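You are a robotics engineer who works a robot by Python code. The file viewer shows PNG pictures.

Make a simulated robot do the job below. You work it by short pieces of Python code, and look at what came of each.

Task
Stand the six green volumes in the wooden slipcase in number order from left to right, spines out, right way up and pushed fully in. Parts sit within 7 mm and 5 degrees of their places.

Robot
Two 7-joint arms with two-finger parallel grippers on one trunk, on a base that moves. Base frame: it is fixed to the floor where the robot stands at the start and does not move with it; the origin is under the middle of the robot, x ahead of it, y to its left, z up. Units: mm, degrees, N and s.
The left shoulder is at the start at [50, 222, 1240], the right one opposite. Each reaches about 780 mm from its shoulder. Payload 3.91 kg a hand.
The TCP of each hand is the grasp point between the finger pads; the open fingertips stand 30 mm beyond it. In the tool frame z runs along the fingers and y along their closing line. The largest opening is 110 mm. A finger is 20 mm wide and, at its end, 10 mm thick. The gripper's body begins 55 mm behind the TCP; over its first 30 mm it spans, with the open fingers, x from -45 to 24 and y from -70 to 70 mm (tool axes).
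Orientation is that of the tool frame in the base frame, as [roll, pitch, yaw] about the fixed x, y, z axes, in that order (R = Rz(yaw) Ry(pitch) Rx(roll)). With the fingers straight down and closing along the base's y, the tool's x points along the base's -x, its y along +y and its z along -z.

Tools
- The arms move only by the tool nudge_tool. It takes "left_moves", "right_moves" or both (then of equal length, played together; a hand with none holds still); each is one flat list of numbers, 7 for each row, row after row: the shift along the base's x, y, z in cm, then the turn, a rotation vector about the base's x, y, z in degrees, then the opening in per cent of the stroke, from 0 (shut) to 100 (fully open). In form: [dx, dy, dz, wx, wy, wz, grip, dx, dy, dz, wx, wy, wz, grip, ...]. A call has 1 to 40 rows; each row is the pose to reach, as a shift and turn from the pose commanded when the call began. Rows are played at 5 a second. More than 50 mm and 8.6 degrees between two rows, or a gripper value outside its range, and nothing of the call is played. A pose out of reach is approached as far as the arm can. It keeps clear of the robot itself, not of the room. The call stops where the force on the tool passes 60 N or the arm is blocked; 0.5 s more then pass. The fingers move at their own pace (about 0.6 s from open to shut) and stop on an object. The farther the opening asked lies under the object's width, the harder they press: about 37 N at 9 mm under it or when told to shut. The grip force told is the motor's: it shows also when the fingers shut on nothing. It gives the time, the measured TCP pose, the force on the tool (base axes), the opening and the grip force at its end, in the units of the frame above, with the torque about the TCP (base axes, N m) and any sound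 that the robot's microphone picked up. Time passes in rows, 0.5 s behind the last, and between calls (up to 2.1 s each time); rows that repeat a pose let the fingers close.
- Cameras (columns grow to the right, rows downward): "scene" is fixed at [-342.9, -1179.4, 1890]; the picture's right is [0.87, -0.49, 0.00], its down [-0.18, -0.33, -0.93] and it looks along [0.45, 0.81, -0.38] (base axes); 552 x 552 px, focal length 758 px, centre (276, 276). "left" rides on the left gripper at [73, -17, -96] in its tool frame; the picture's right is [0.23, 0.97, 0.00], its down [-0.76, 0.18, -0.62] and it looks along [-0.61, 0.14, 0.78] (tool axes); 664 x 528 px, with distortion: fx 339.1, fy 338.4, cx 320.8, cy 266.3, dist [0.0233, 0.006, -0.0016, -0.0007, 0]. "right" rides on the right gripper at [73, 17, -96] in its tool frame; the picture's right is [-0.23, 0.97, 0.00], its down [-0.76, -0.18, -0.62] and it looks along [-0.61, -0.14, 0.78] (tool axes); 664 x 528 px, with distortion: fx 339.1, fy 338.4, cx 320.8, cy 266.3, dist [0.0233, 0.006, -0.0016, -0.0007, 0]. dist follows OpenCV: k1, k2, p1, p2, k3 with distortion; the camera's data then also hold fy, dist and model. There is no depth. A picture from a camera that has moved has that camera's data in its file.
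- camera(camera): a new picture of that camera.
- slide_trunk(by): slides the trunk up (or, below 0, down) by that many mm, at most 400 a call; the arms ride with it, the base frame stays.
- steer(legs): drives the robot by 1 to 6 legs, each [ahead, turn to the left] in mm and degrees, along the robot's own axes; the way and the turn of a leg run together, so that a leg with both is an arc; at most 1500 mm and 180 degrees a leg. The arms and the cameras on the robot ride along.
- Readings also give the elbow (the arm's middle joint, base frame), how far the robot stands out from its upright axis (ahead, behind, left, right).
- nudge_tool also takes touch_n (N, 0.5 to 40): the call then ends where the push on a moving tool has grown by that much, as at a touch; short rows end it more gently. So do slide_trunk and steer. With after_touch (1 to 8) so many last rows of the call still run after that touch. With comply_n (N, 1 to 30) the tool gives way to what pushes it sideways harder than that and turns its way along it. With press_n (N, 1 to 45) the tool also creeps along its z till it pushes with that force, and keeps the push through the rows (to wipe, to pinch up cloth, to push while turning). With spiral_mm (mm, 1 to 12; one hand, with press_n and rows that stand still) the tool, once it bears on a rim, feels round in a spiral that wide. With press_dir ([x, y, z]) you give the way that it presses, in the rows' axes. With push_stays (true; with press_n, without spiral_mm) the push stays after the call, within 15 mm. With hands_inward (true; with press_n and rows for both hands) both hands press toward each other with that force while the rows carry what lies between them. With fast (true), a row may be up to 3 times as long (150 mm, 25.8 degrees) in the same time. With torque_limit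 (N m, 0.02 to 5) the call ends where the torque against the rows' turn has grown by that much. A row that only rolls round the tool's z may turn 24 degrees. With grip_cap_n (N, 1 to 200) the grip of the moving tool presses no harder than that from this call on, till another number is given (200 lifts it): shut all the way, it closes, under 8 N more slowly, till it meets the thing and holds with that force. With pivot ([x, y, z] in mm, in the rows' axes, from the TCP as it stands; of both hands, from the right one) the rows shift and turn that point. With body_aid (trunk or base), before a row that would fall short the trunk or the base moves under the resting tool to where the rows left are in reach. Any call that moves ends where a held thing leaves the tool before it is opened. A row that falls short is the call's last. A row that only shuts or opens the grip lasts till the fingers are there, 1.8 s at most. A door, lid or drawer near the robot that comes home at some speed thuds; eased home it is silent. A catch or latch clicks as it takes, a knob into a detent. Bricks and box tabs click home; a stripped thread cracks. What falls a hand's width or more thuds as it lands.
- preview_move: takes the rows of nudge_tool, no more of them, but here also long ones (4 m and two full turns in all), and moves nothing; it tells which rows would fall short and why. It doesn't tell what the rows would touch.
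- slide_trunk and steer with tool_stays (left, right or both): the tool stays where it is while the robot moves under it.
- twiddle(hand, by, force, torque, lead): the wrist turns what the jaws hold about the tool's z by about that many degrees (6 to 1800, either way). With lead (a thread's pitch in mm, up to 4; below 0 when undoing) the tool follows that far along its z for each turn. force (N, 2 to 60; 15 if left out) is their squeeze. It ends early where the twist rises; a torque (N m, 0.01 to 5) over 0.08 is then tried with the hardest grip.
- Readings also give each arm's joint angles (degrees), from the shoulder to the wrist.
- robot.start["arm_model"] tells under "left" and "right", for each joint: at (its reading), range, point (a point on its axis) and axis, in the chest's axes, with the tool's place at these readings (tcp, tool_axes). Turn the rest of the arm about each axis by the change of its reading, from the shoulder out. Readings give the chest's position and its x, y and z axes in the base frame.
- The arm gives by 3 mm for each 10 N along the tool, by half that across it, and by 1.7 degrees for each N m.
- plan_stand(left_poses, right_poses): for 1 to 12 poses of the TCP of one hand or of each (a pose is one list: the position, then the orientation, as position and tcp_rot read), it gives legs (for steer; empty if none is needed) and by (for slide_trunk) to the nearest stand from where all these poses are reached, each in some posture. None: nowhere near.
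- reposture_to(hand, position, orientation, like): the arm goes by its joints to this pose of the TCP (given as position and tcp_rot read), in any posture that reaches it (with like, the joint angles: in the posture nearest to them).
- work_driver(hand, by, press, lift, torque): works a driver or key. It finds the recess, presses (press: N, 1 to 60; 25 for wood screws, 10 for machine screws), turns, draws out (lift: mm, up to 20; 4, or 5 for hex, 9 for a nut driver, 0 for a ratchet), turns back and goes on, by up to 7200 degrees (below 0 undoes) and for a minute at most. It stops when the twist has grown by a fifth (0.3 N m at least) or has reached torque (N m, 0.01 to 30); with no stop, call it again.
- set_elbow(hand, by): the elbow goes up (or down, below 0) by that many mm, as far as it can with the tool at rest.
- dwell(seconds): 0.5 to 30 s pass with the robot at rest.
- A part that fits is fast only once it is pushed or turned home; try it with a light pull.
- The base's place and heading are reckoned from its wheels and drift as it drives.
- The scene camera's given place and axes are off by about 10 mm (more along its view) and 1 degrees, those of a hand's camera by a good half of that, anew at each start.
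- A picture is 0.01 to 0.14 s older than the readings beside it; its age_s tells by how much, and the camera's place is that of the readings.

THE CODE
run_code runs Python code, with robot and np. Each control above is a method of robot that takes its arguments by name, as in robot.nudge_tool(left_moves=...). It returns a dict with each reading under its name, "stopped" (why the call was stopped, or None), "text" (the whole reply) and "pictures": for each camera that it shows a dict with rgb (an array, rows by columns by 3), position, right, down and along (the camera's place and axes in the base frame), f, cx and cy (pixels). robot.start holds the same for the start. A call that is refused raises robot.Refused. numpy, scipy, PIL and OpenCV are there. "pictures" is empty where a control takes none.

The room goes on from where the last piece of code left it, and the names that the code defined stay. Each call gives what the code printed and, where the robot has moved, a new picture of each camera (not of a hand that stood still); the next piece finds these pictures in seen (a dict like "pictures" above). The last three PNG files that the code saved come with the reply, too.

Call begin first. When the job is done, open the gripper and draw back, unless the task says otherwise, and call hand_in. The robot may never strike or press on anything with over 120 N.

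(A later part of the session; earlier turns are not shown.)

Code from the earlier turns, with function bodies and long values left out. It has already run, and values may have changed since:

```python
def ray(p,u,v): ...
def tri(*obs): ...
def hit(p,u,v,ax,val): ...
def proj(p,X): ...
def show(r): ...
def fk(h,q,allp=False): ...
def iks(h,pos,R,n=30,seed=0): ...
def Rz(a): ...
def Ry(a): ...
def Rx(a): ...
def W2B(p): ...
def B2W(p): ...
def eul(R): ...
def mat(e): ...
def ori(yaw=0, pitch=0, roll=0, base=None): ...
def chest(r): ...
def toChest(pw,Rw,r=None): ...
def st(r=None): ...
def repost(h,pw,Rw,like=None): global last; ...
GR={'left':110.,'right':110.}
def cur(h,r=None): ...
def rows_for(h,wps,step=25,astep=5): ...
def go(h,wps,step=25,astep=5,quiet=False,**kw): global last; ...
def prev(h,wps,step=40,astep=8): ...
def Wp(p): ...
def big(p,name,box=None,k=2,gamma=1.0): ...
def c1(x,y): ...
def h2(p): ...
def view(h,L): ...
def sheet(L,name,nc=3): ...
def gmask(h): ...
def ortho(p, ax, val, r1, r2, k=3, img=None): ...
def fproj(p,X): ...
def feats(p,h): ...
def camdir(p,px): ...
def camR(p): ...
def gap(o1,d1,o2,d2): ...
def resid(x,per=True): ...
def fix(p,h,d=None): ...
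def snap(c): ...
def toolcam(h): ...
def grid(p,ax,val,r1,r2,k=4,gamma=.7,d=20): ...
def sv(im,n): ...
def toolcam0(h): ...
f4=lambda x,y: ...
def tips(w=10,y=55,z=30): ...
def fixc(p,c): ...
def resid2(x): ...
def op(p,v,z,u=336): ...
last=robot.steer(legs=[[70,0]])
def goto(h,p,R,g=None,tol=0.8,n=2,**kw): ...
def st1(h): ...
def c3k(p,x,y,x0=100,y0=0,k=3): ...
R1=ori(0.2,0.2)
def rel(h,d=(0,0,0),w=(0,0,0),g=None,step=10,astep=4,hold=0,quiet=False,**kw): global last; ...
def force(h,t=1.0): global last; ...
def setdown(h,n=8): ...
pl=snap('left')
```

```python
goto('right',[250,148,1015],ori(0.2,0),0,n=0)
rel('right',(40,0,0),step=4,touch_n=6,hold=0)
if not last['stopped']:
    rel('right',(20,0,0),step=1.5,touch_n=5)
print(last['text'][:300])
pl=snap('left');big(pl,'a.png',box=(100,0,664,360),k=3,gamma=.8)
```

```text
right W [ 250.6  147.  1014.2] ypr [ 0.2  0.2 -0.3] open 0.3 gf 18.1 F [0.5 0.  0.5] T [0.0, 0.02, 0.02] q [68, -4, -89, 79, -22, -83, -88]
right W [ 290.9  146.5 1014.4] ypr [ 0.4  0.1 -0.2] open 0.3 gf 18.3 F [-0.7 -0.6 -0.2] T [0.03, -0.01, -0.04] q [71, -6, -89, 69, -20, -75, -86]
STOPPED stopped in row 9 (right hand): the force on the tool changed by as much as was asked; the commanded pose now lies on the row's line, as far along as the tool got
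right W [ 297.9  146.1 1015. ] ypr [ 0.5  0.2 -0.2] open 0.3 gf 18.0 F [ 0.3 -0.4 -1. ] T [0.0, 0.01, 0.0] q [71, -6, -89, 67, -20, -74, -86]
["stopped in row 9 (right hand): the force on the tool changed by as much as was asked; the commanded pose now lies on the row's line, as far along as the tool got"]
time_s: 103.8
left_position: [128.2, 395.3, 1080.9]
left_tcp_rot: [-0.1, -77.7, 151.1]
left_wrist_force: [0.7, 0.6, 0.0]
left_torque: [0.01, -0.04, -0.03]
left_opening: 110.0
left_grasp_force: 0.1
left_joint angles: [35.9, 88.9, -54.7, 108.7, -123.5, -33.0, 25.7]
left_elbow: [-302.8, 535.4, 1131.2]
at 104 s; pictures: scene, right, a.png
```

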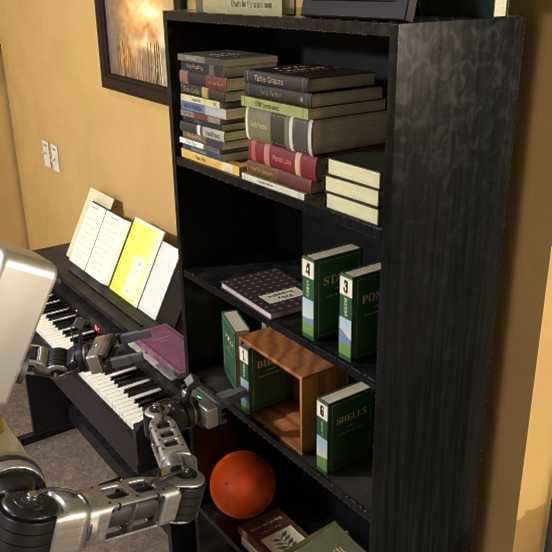

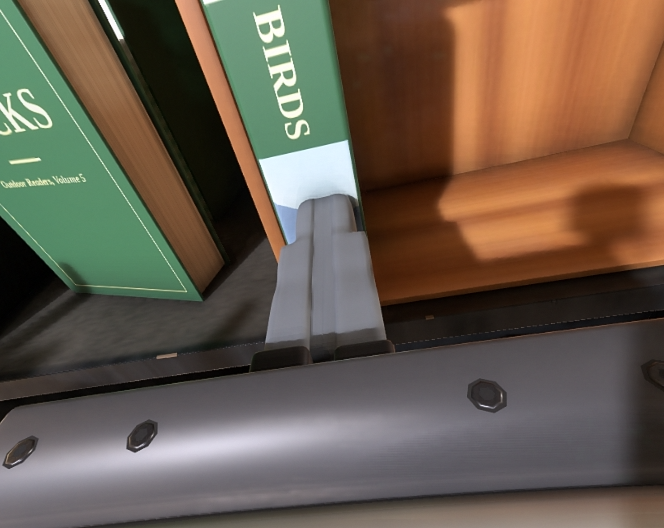

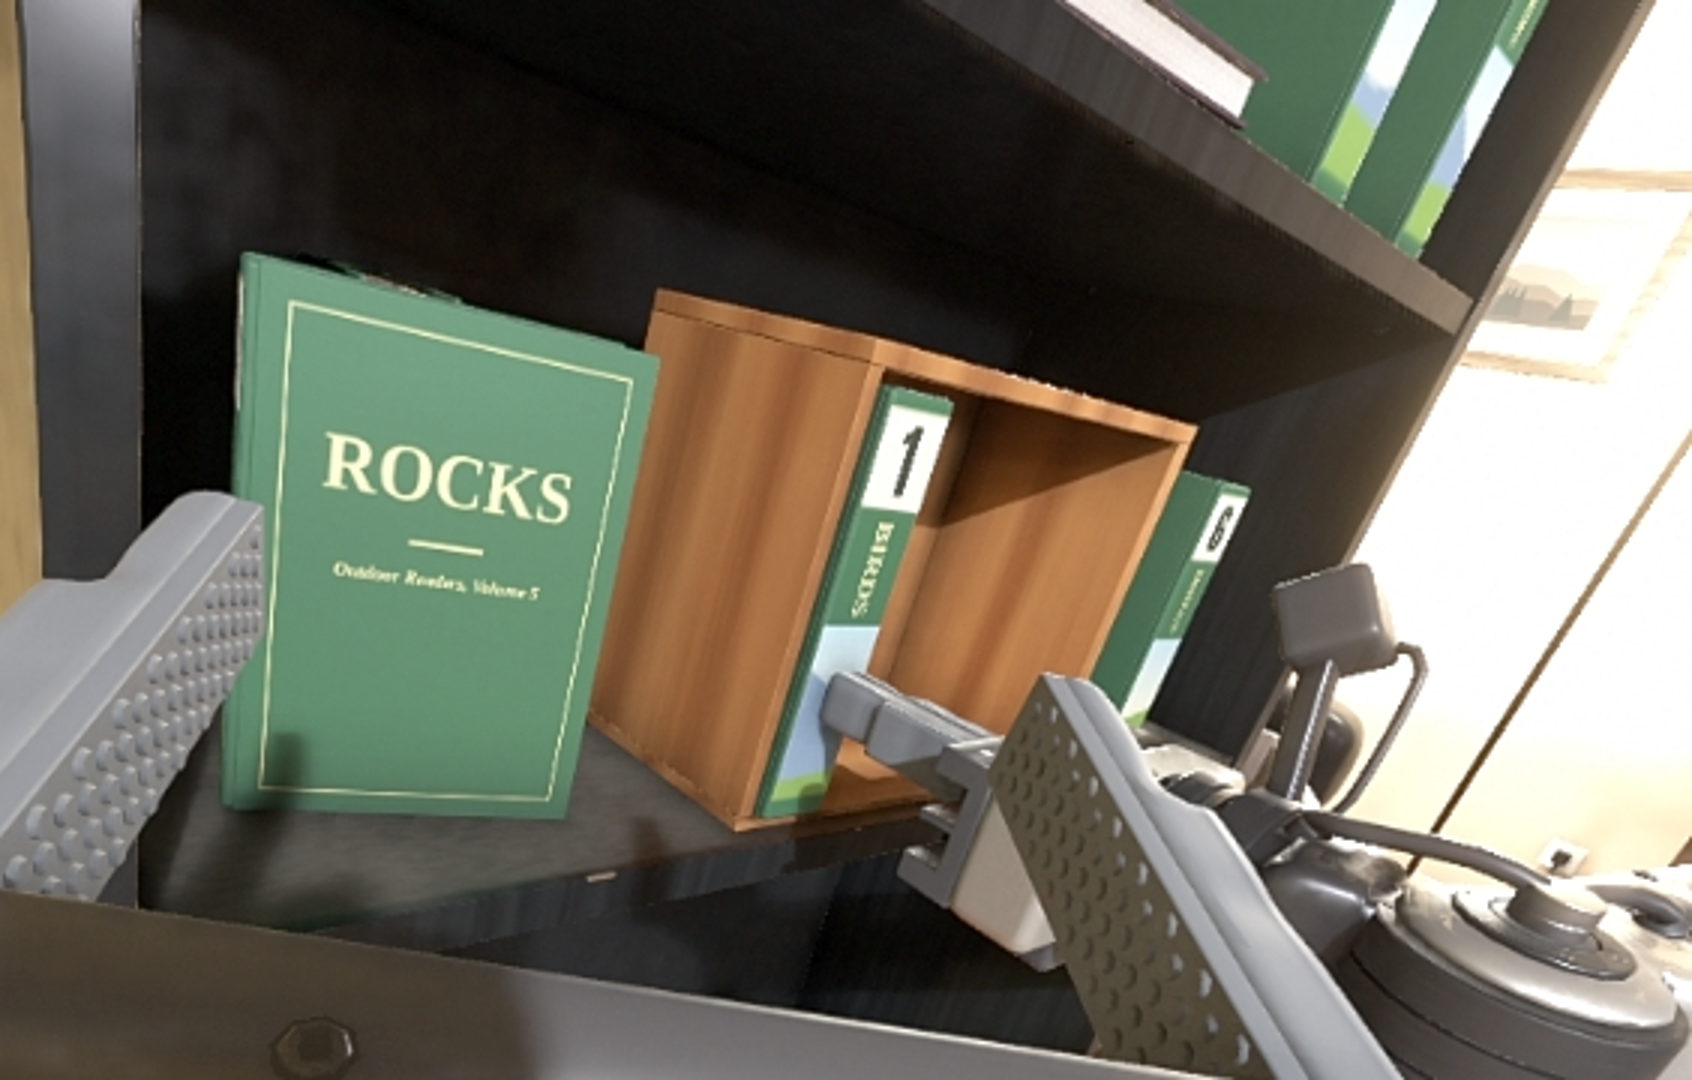

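```python
rel('right',(-50,0,0),step=10,quiet=True)
goto('right',[220,50,1050],ori(0,-15),110,n=0)
A5=snap('right');sv(grid(A5,0,336,(200,-90),(1155,935),k=5),'a.png')
goto('right',[280,-127.5,1036],ori(.5,0),60,n=1)
p=snap('right');sv(grid(p,0,335,(-40,-220),(1120,930),k=5),'b.png')
```

```text
right W [ 219.4   51.6 1052.6] ypr [ -0.  -14.8   0.1] open 109.5 gf 0.0 F [ 0.2  0.2 -0.1] T [-0.01, -0.02, -0.01] q [71, 14, -95, 101, -35, -90, -84]
right W [ 281.5 -125.3 1036.8] ypr [-0.   0.2 -0.1] open 59.7 gf 0.1 F [ 0.7  0.9 -0.4] T [0.01, -0.01, 0.01] q [75, 45, -91, 108, -18, -64, -81]
at 110 s; pictures: scene, right, a.png, b.png
```

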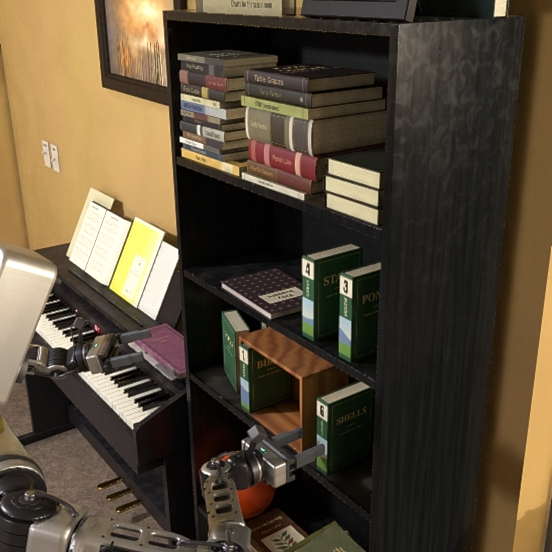

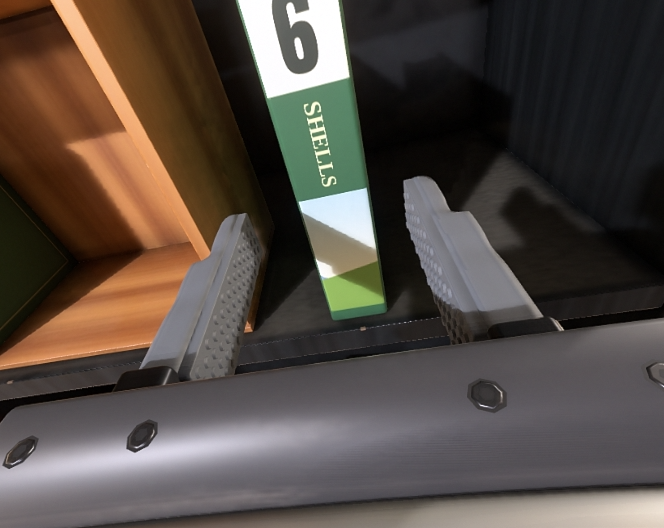

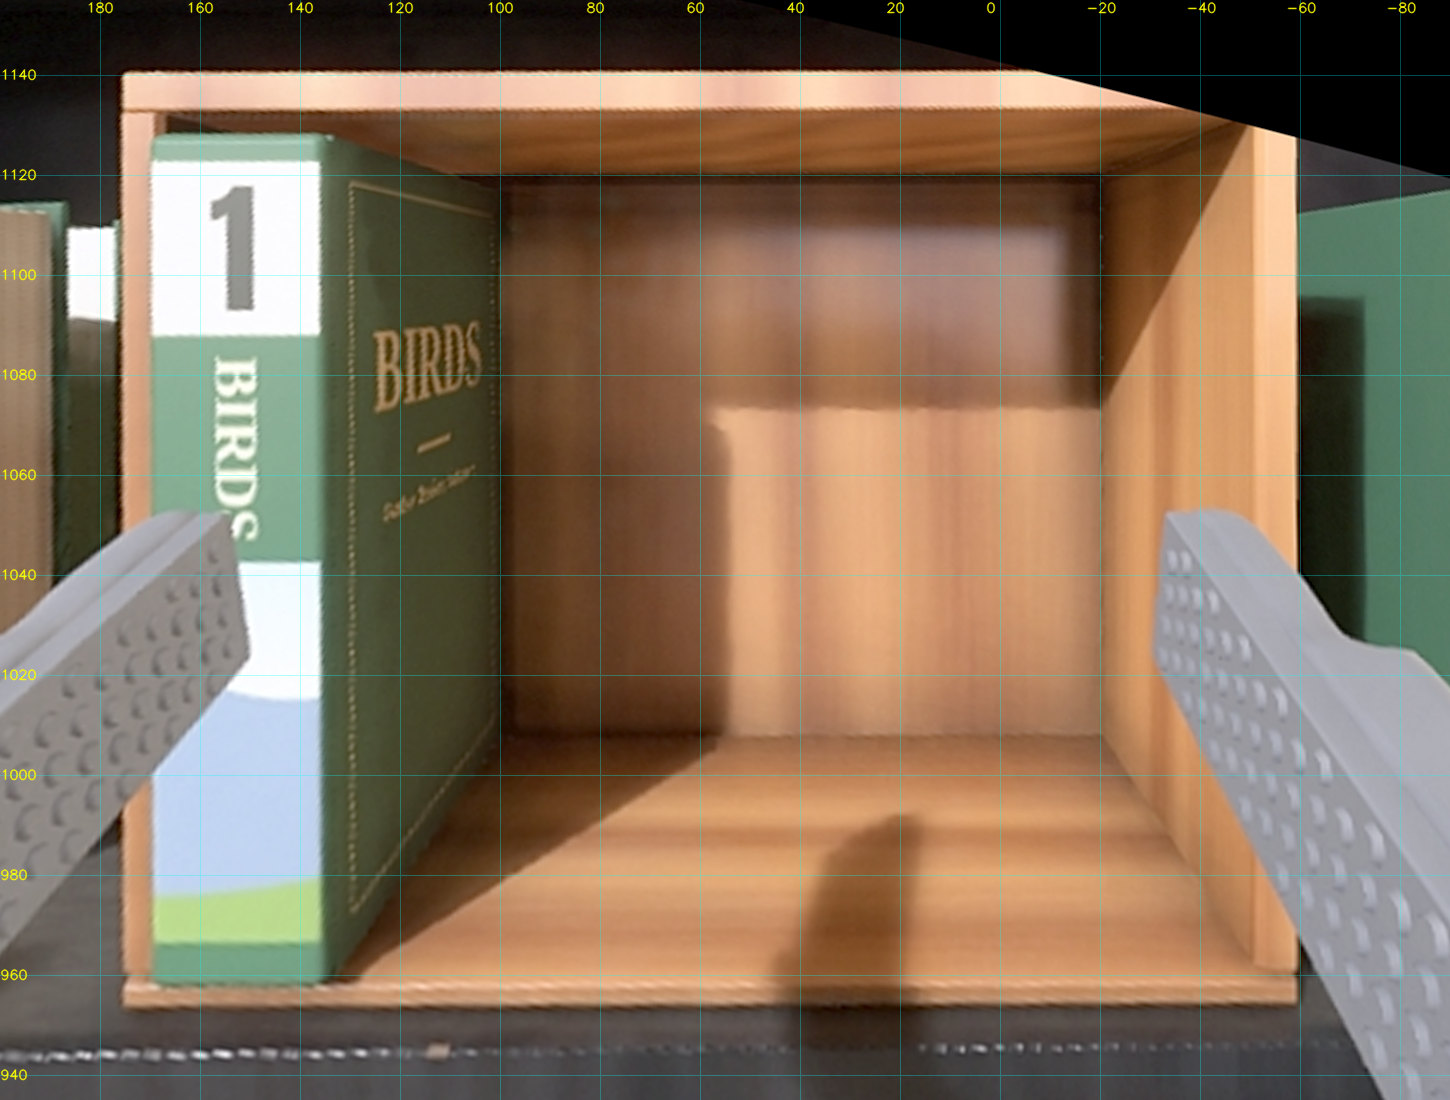

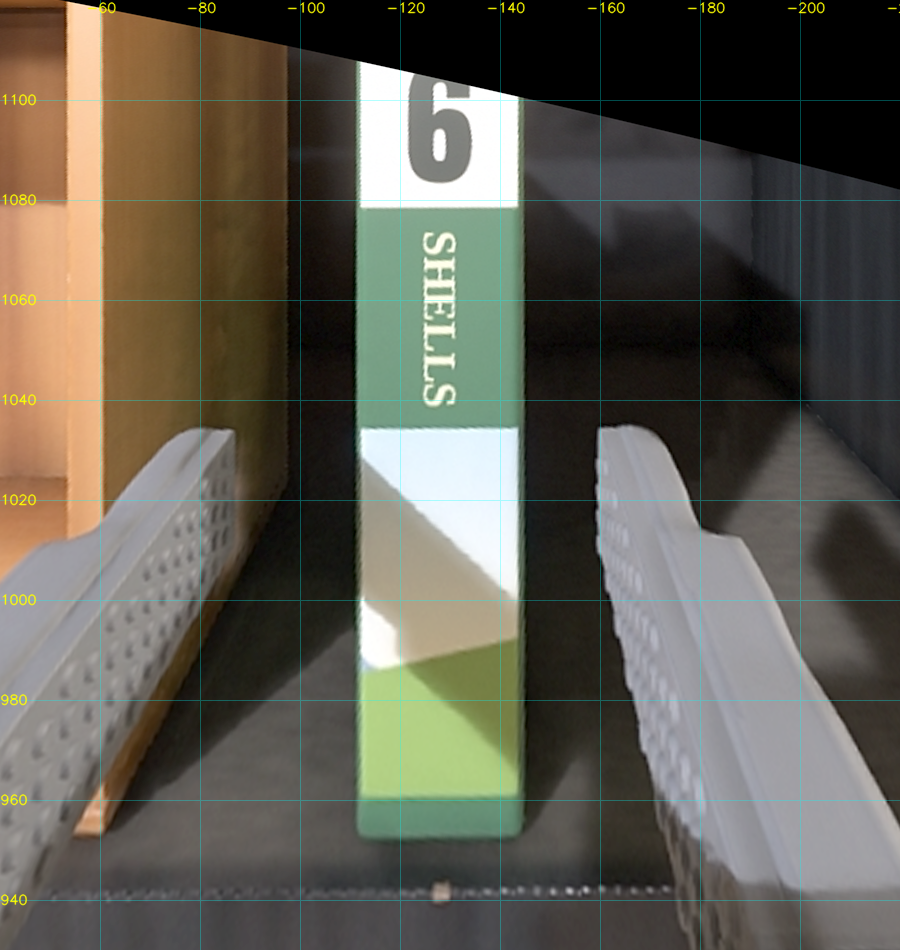

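```python
rel('right',(0,-2.5,0),w=(0,0,.5),hold=1,quiet=True)
rel('right',(59,0,0),step=8,touch_n=4)
if not last['stopped']:
    rel('right',g=0,hold=1)
    G6=cur('right')
    rel('right',(0,0,10),step=5,hold=1)
    rel('right',(-145,0,0),step=20)
    goto('right',[205,-31,1047],ori(0.2,0.2),step=20,n=1)
    pr=snap('right');sv(grid(pr,0,336,(200,-110),(1120,930),k=4),'b.png')
    goto('left',[200,200,1080],ori(-35,-12),110,n=0)
    pl=snap('left');big(pl,'a.png',box=(100,0,664,360),k=3,gamma=.8)
```

```text
right W [ 342.5 -128.7 1038.3] ypr [ 0.6  0.1 -0. ] open 59.7 gf 0.0 F [-0.5  0.1  0.1] T [-0.01, 0.03, 0.01] q [77, 39, -91, 93, -17, -54, -79]
right W [ 340.9 -128.8 1038.5] ypr [ 0.8  0.1 -0.2] open 33.5 gf 37.1 F [ 0.1 -1.2  1.4] T [-0.04, 0.18, 0.0] q [77, 39, -91, 93, -17, -54, -79]
right W [ 341.8 -129.7 1045.9] ypr [ 0.7  0.6 -0.1] open 33.5 gf 36.4 F [ 1.4 -0.2 -4.7] T [0.01, 0.25, 0.01] q [78, 40, -91, 94, -15, -54, -81]
right W [ 196.5 -127.7 1046.3] ypr [0.7 0.4 0. ] open 33.5 gf 37.1 F [-0.8 -0.6 -4.7] T [-0.0, 0.25, -0.01] q [74, 52, -93, 128, -19, -76, -84]
right W [ 204.   -32.9 1047. ] ypr [ 0.2  0.2 -0.1] open 33.5 gf 36.7 F [-0.  -0.2 -5.3] T [0.01, 0.24, 0.0] q [74, 32, -92, 120, -17, -88, -88]
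left W [ 199.9  199.1 1080.2] ypr [-35.3 -11.9  -0.2] open 110.0 gf 0.1 F [-0.1  0.4  0.4] T [0.01, -0.02, 0.01] q [47, 61, -59, 118, -54, -18, -59]
at 122 s; pictures: scene, right, left, b.png, a.png
```

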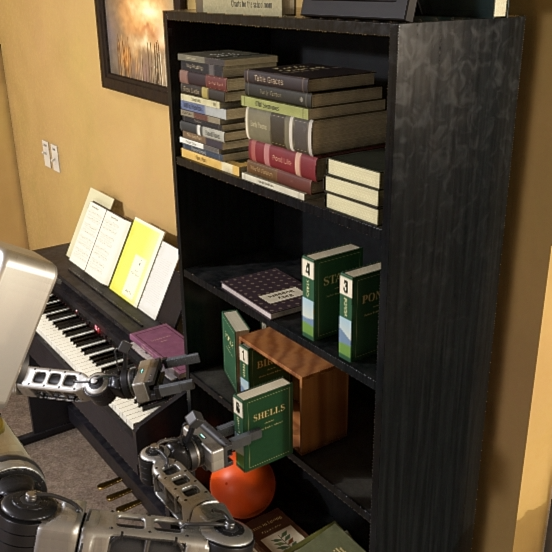

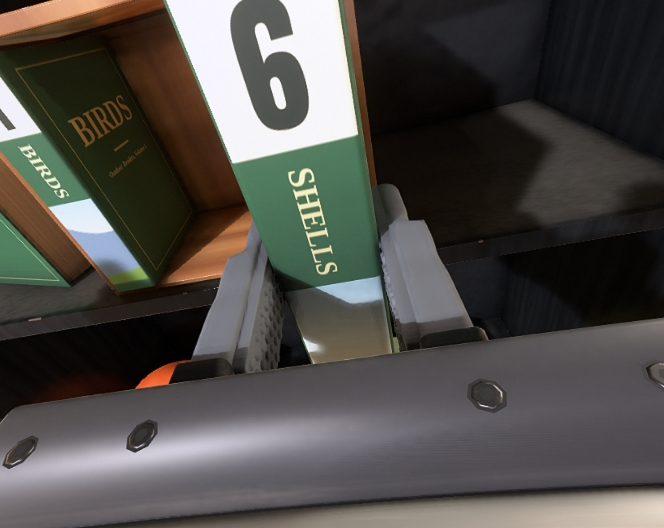

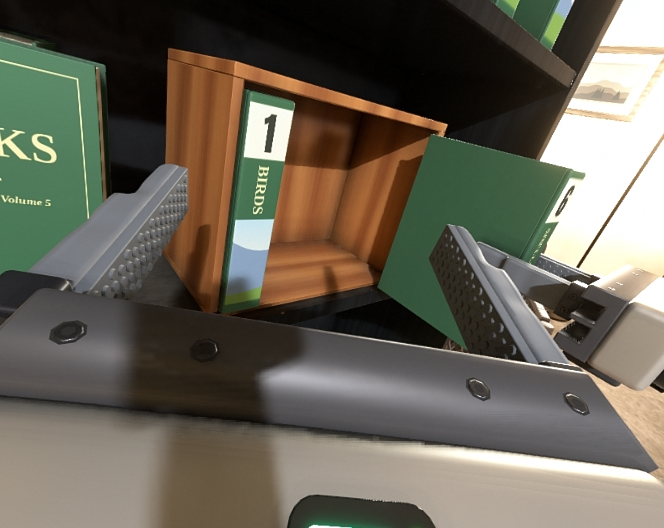

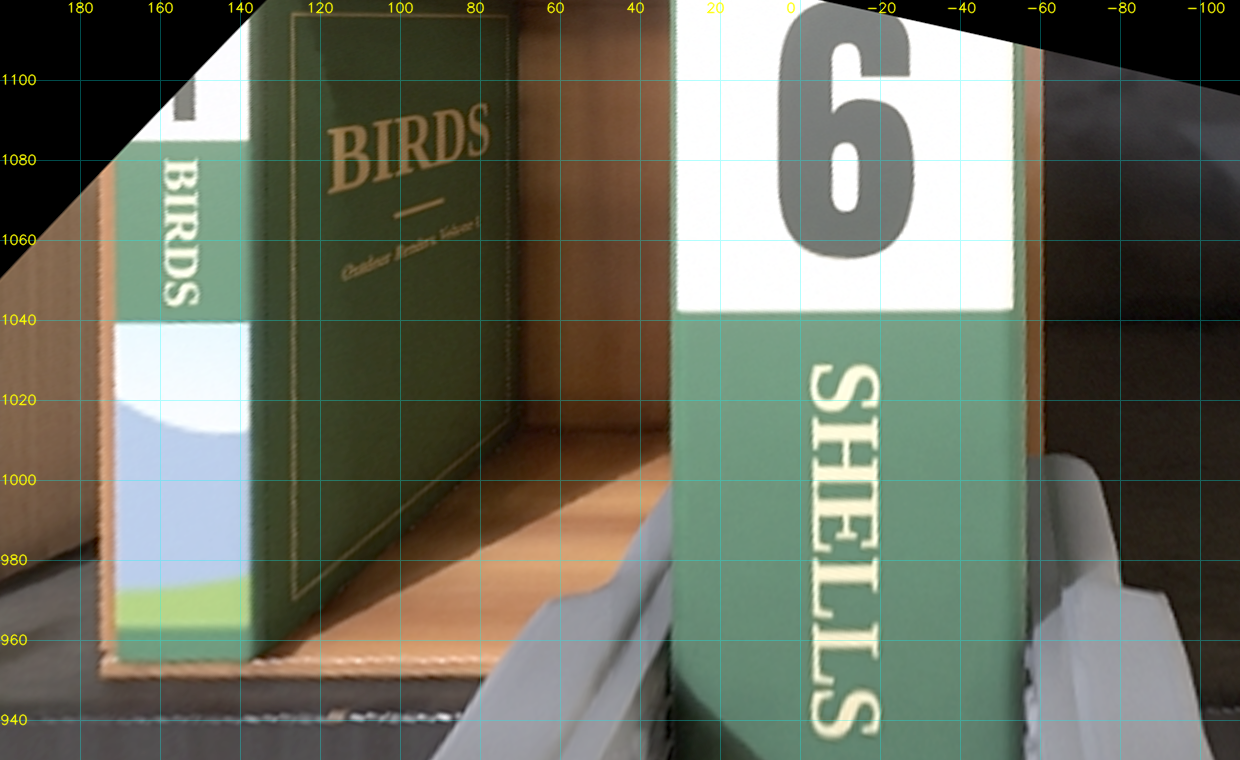

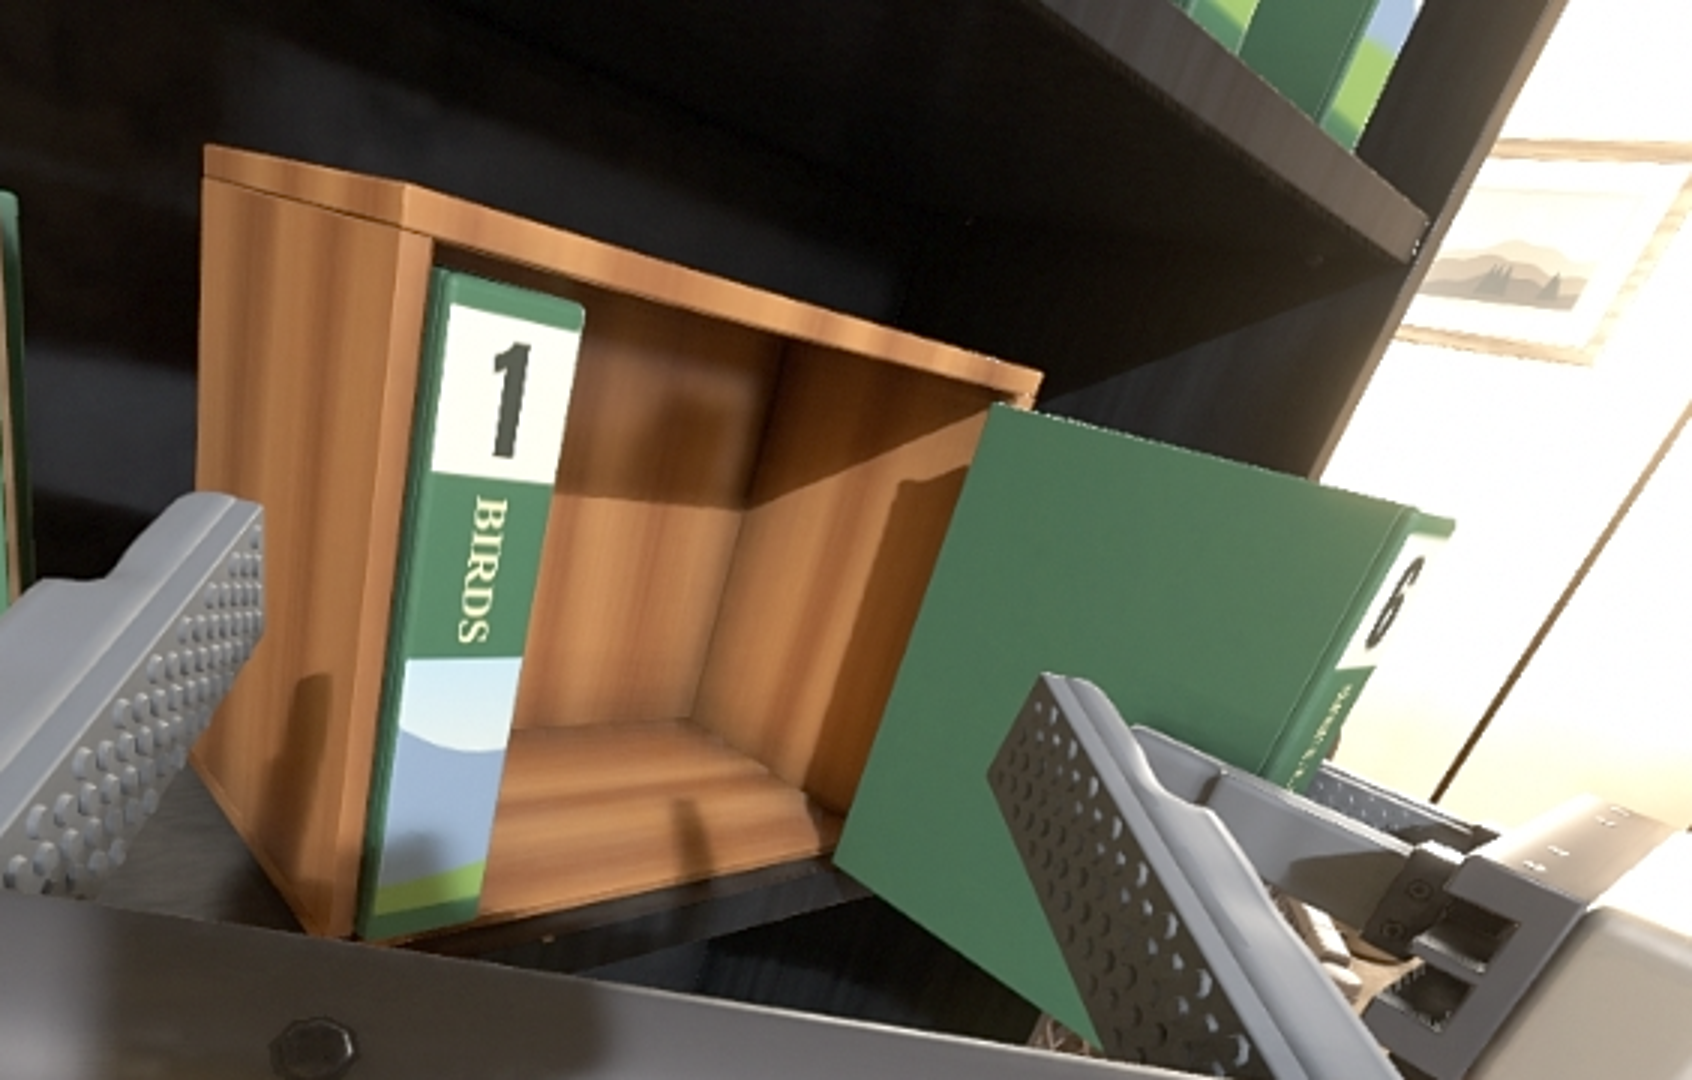

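```python
for nm,(x,y) in dict(top_fore=(993,404),bot_fore=(833,862),top_spine=(1412,506)).items(): print(nm,hit(*c3k(pl,x,y),1,-16))
print('case', hit(*c3k(pl,1043,372),0,337),hit(*c3k(pl,1020,396),0,337),hit(*c3k(pl,432,238),0,337),hit(*c3k(pl,690,717),0,453))
rel('right',(6,2,0.5),hold=1)
rel('right',(40,0,0),step=3,touch_n=2.5)
if not last['stopped']: rel('right',(47,0,0),step=4,touch_n=3)
pl=snap('left');big(pl,'a.png',box=(100,0,664,360),k=3,gamma=.8)
```

```text
top_fore [ 321.6  -16.  1127.2]
bot_fore [320.5 -16.  961.4]
top_spine [ 203.3  -16.  1128.6]
case [ 337.   -59.9 1140.1] [ 337.   -51.8 1131.3] [ 337.   167.1 1131.3] [453.  -54.  958.9]
right W [ 210.8  -31.1 1047.8] ypr [ 0.1  0.2 -0.2] open 33.5 gf 37.3 F [ 0.9  0.1 -4.1] T [-0.01, 0.26, 0.02] q [74, 32, -92, 118, -17, -87, -88]
right W [ 251.   -30.8 1047. ] ypr [ 0.2  0.1 -0.1] open 33.5 gf 37.0 F [ 0.4  0.6 -4.6] T [-0.05, 0.23, 0.01] q [76, 30, -91, 110, -15, -80, -86]
right W [ 297.5  -30.9 1047.6] ypr [ 0.1  0.2 -0.1] open 33.5 gf 36.8 F [-0.2 -0.5 -4.2] T [-0.0, 0.28, 0.03] q [77, 28, -90, 99, -14, -72, -86]
at 129 s; pictures: scene, right, a.png
```

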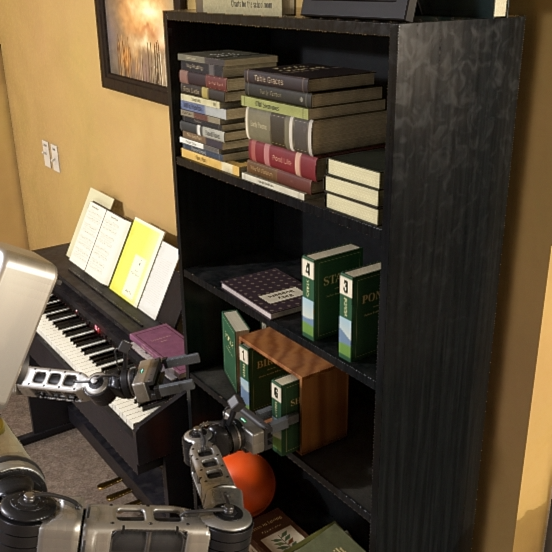

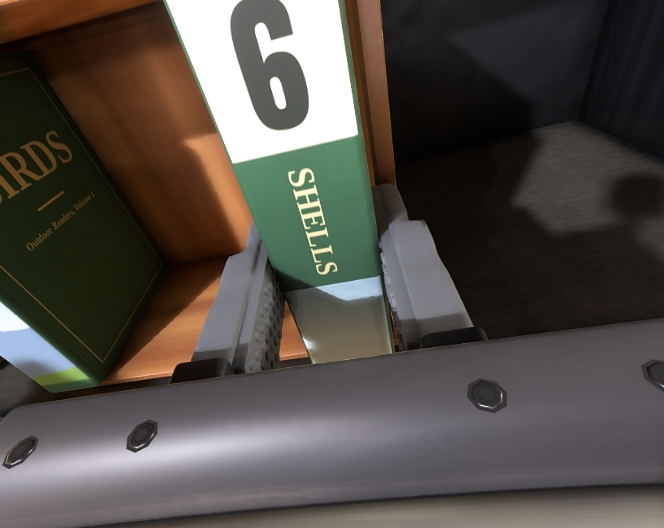

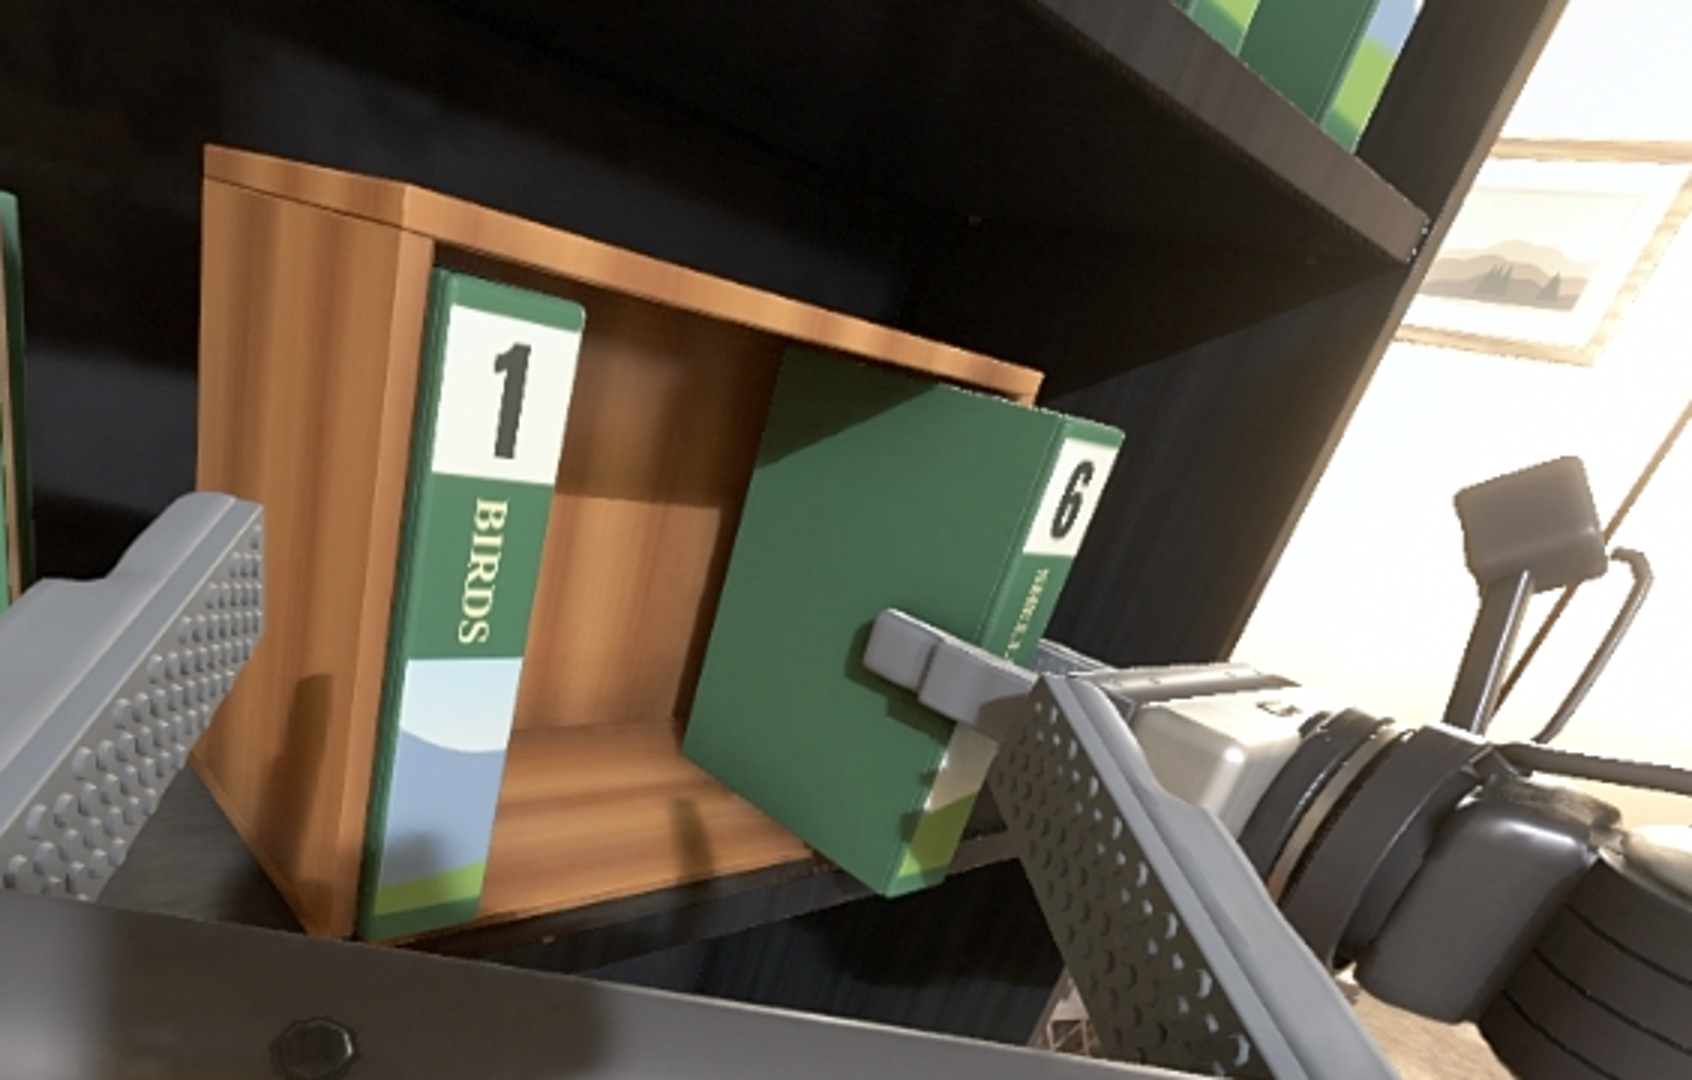

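```python
def feel(h,sgn,n=9,thr=1.2):
    for i in range(n):
        rel(h,(0,sgn,0),hold=4)
        if -sgn*B2W(last[h+'_wrist_force'])[1]>thr: return True
    return False
ok=feel('right',-1)
print(ok)
if ok and setdown('right'):
    rel('right',g=48,hold=2)
    rel('right',(-55,0,0),step=10)
    v=cur('right')[0][1]
    goto('right',[248,-34,1015],ori(0.2,0),0,n=0)
    rel('right',(43,0,0),step=4,touch_n=5)
pl=snap('left');big(pl,'a.png',box=(100,0,664,360),k=3,gamma=.8)
```

```text
right W [ 297.   -32.4 1048.9] ypr [-0.   0.2 -0.1] open 33.5 gf 36.9 F [-0.3  0.8 -5.4] T [-0.0, 0.28, 0.0] q [77, 28, -90, 99, -14, -72, -86]
right W [ 297.5  -33.1 1048. ] ypr [ 0.1  0.2 -0.1] open 33.5 gf 36.5 F [-0.4 -0.2 -4.8] T [-0.0, 0.26, -0.02] q [77, 28, -90, 99, -14, -72, -86]
right W [ 298.   -33.2 1047.1] ypr [-0.   0.2 -0.2] open 33.5 gf 36.7 F [ 0.8 -0.3 -4.1] T [-0.04, 0.24, 0.0] q [77, 28, -90, 99, -14, -72, -85]
right W [ 297.7  -34.4 1046.2] ypr [ 0.2  0.2 -0.2] open 33.5 gf 37.0 F [-0.7  0.3 -4.4] T [0.03, 0.23, 0.0] q [77, 28, -90, 99, -14, -72, -85]
right W [ 298.1  -34.8 1046.1] ypr [ 0.3  0.2 -0.1] open 33.5 gf 36.6 F [ 0.6  2.9 -3.6] T [0.09, 0.25, 0.08] q [76, 28, -90, 99, -14, -71, -85]
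True
right W [ 298.1  -34.9 1046.1] ypr [ 0.3  0.2 -0.1] open 33.5 gf 36.9 F [-0.8  2.1 -3.4] T [0.05, 0.22, 0.1] q [76, 28, -90, 99, -14, -71, -85]
right W [ 297.5  -35.4 1047.1] ypr [ 0.3  0.  -0. ] open 33.5 gf 36.9 F [ 0.3  3.4 -3.6] T [0.06, 0.21, 0.09] q [76, 28, -90, 99, -14, -71, -85]
right W [ 297.4  -35.4 1047. ] ypr [ 0.2 -0.1 -0.1] open 33.5 gf 36.5 F [ 0.8  1.8 -1.4] T [0.02, 0.14, 0.12] q [76, 28, -90, 99, -15, -71, -85]
right W [ 295.7  -34.9 1043.8] ypr [ 0.2 -0.1 -0.1] open 47.9 gf 0.1 F [-0.5 -0.1 -0.1] T [-0.02, 0.05, -0.03] q [76, 28, -90, 99, -15, -71, -85]
right W [ 242.2  -36.1 1046.6] ypr [ 0.4 -0.1 -0.1] open 47.9 gf 0.0 F [-1.1 -0.3  0.4] T [-0.01, 0.02, 0.0] q [75, 31, -92, 112, -16, -81, -86]
right W [ 247.8  -32.9 1012.9] ypr [-0.3 -0.1 -0.1] open 0.1 gf 27.0 F [ 0.3  0.1 -0.2] T [0.01, -0.02, -0.01] q [72, 30, -94, 108, -20, -80, -83]
right W [ 290.6  -34.6 1013.3] ypr [-0.2 -0.2 -0.1] open 0.1 gf 27.0 F [-2.8  0.5  0.6] T [-0.01, 0.01, 0.0] q [73, 27, -92, 98, -20, -72, -82]
at 143 s; pictures: scene, right, a.png
```

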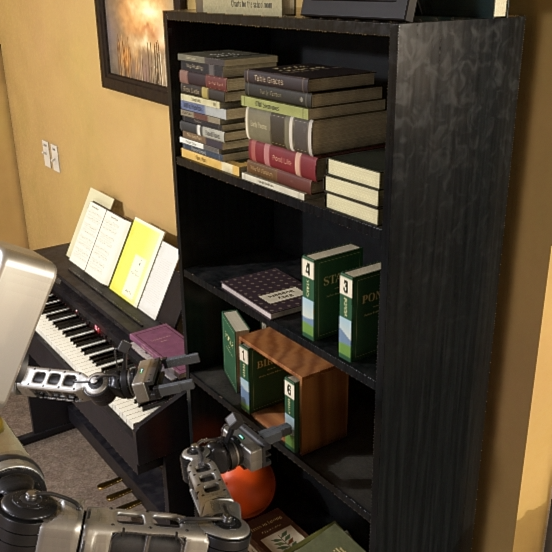

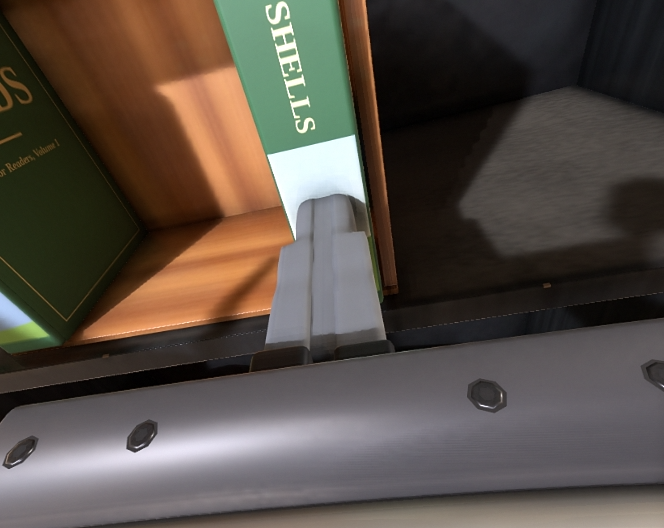

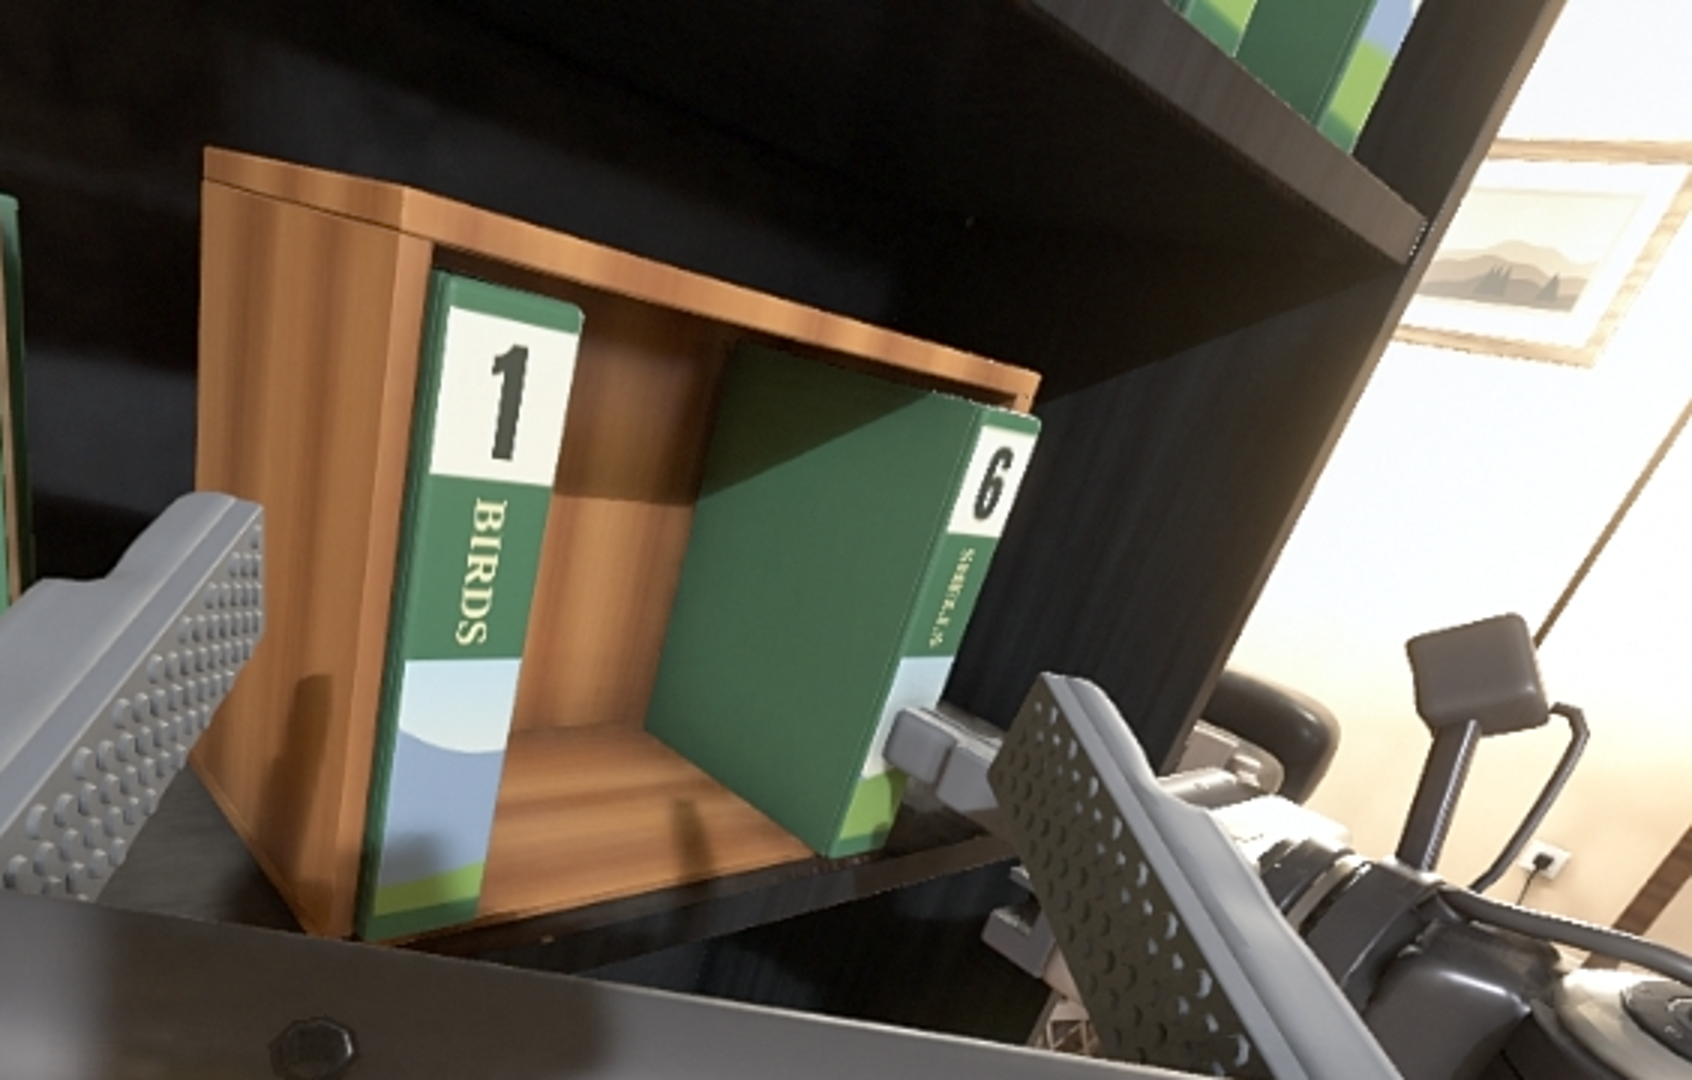

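```python
def home(h,n=16,thr=4.2):
    for i in range(n):
        rel(h,(1,0,0),hold=4,quiet=True)
        F=B2W(last[h+'_wrist_force']);print(cur(h)[0],F)
        if -F[0]>thr: return True
    return False
rel('right',(4,0,0),step=1,hold=2)
print(home('right',10))
pl=snap('left');big(pl,'a.png',box=(100,0,664,360),k=3,gamma=.8)
```

```text
right W [ 294.5  -32.8 1012.9] ypr [-0.4 -0.  -0.1] open 0.1 gf 27.4 F [-2.9 -0.5  0.3] T [-0.01, 0.02, 0.01] q [73, 27, -92, 97, -19, -72, -82]
[ 294.5  -34.  1012.5] [-2.7 -0.5 -0.3]
[ 295.4  -33.6 1013.4] [-1.7  0.4  0.2]
[ 296.8  -34.7 1014. ] [-2.   1.1  0.4]
[ 297.   -34.2 1014.1] [-4.9 -0.7  0.6]
True
at 149 s; pictures: scene, right, a.png
```

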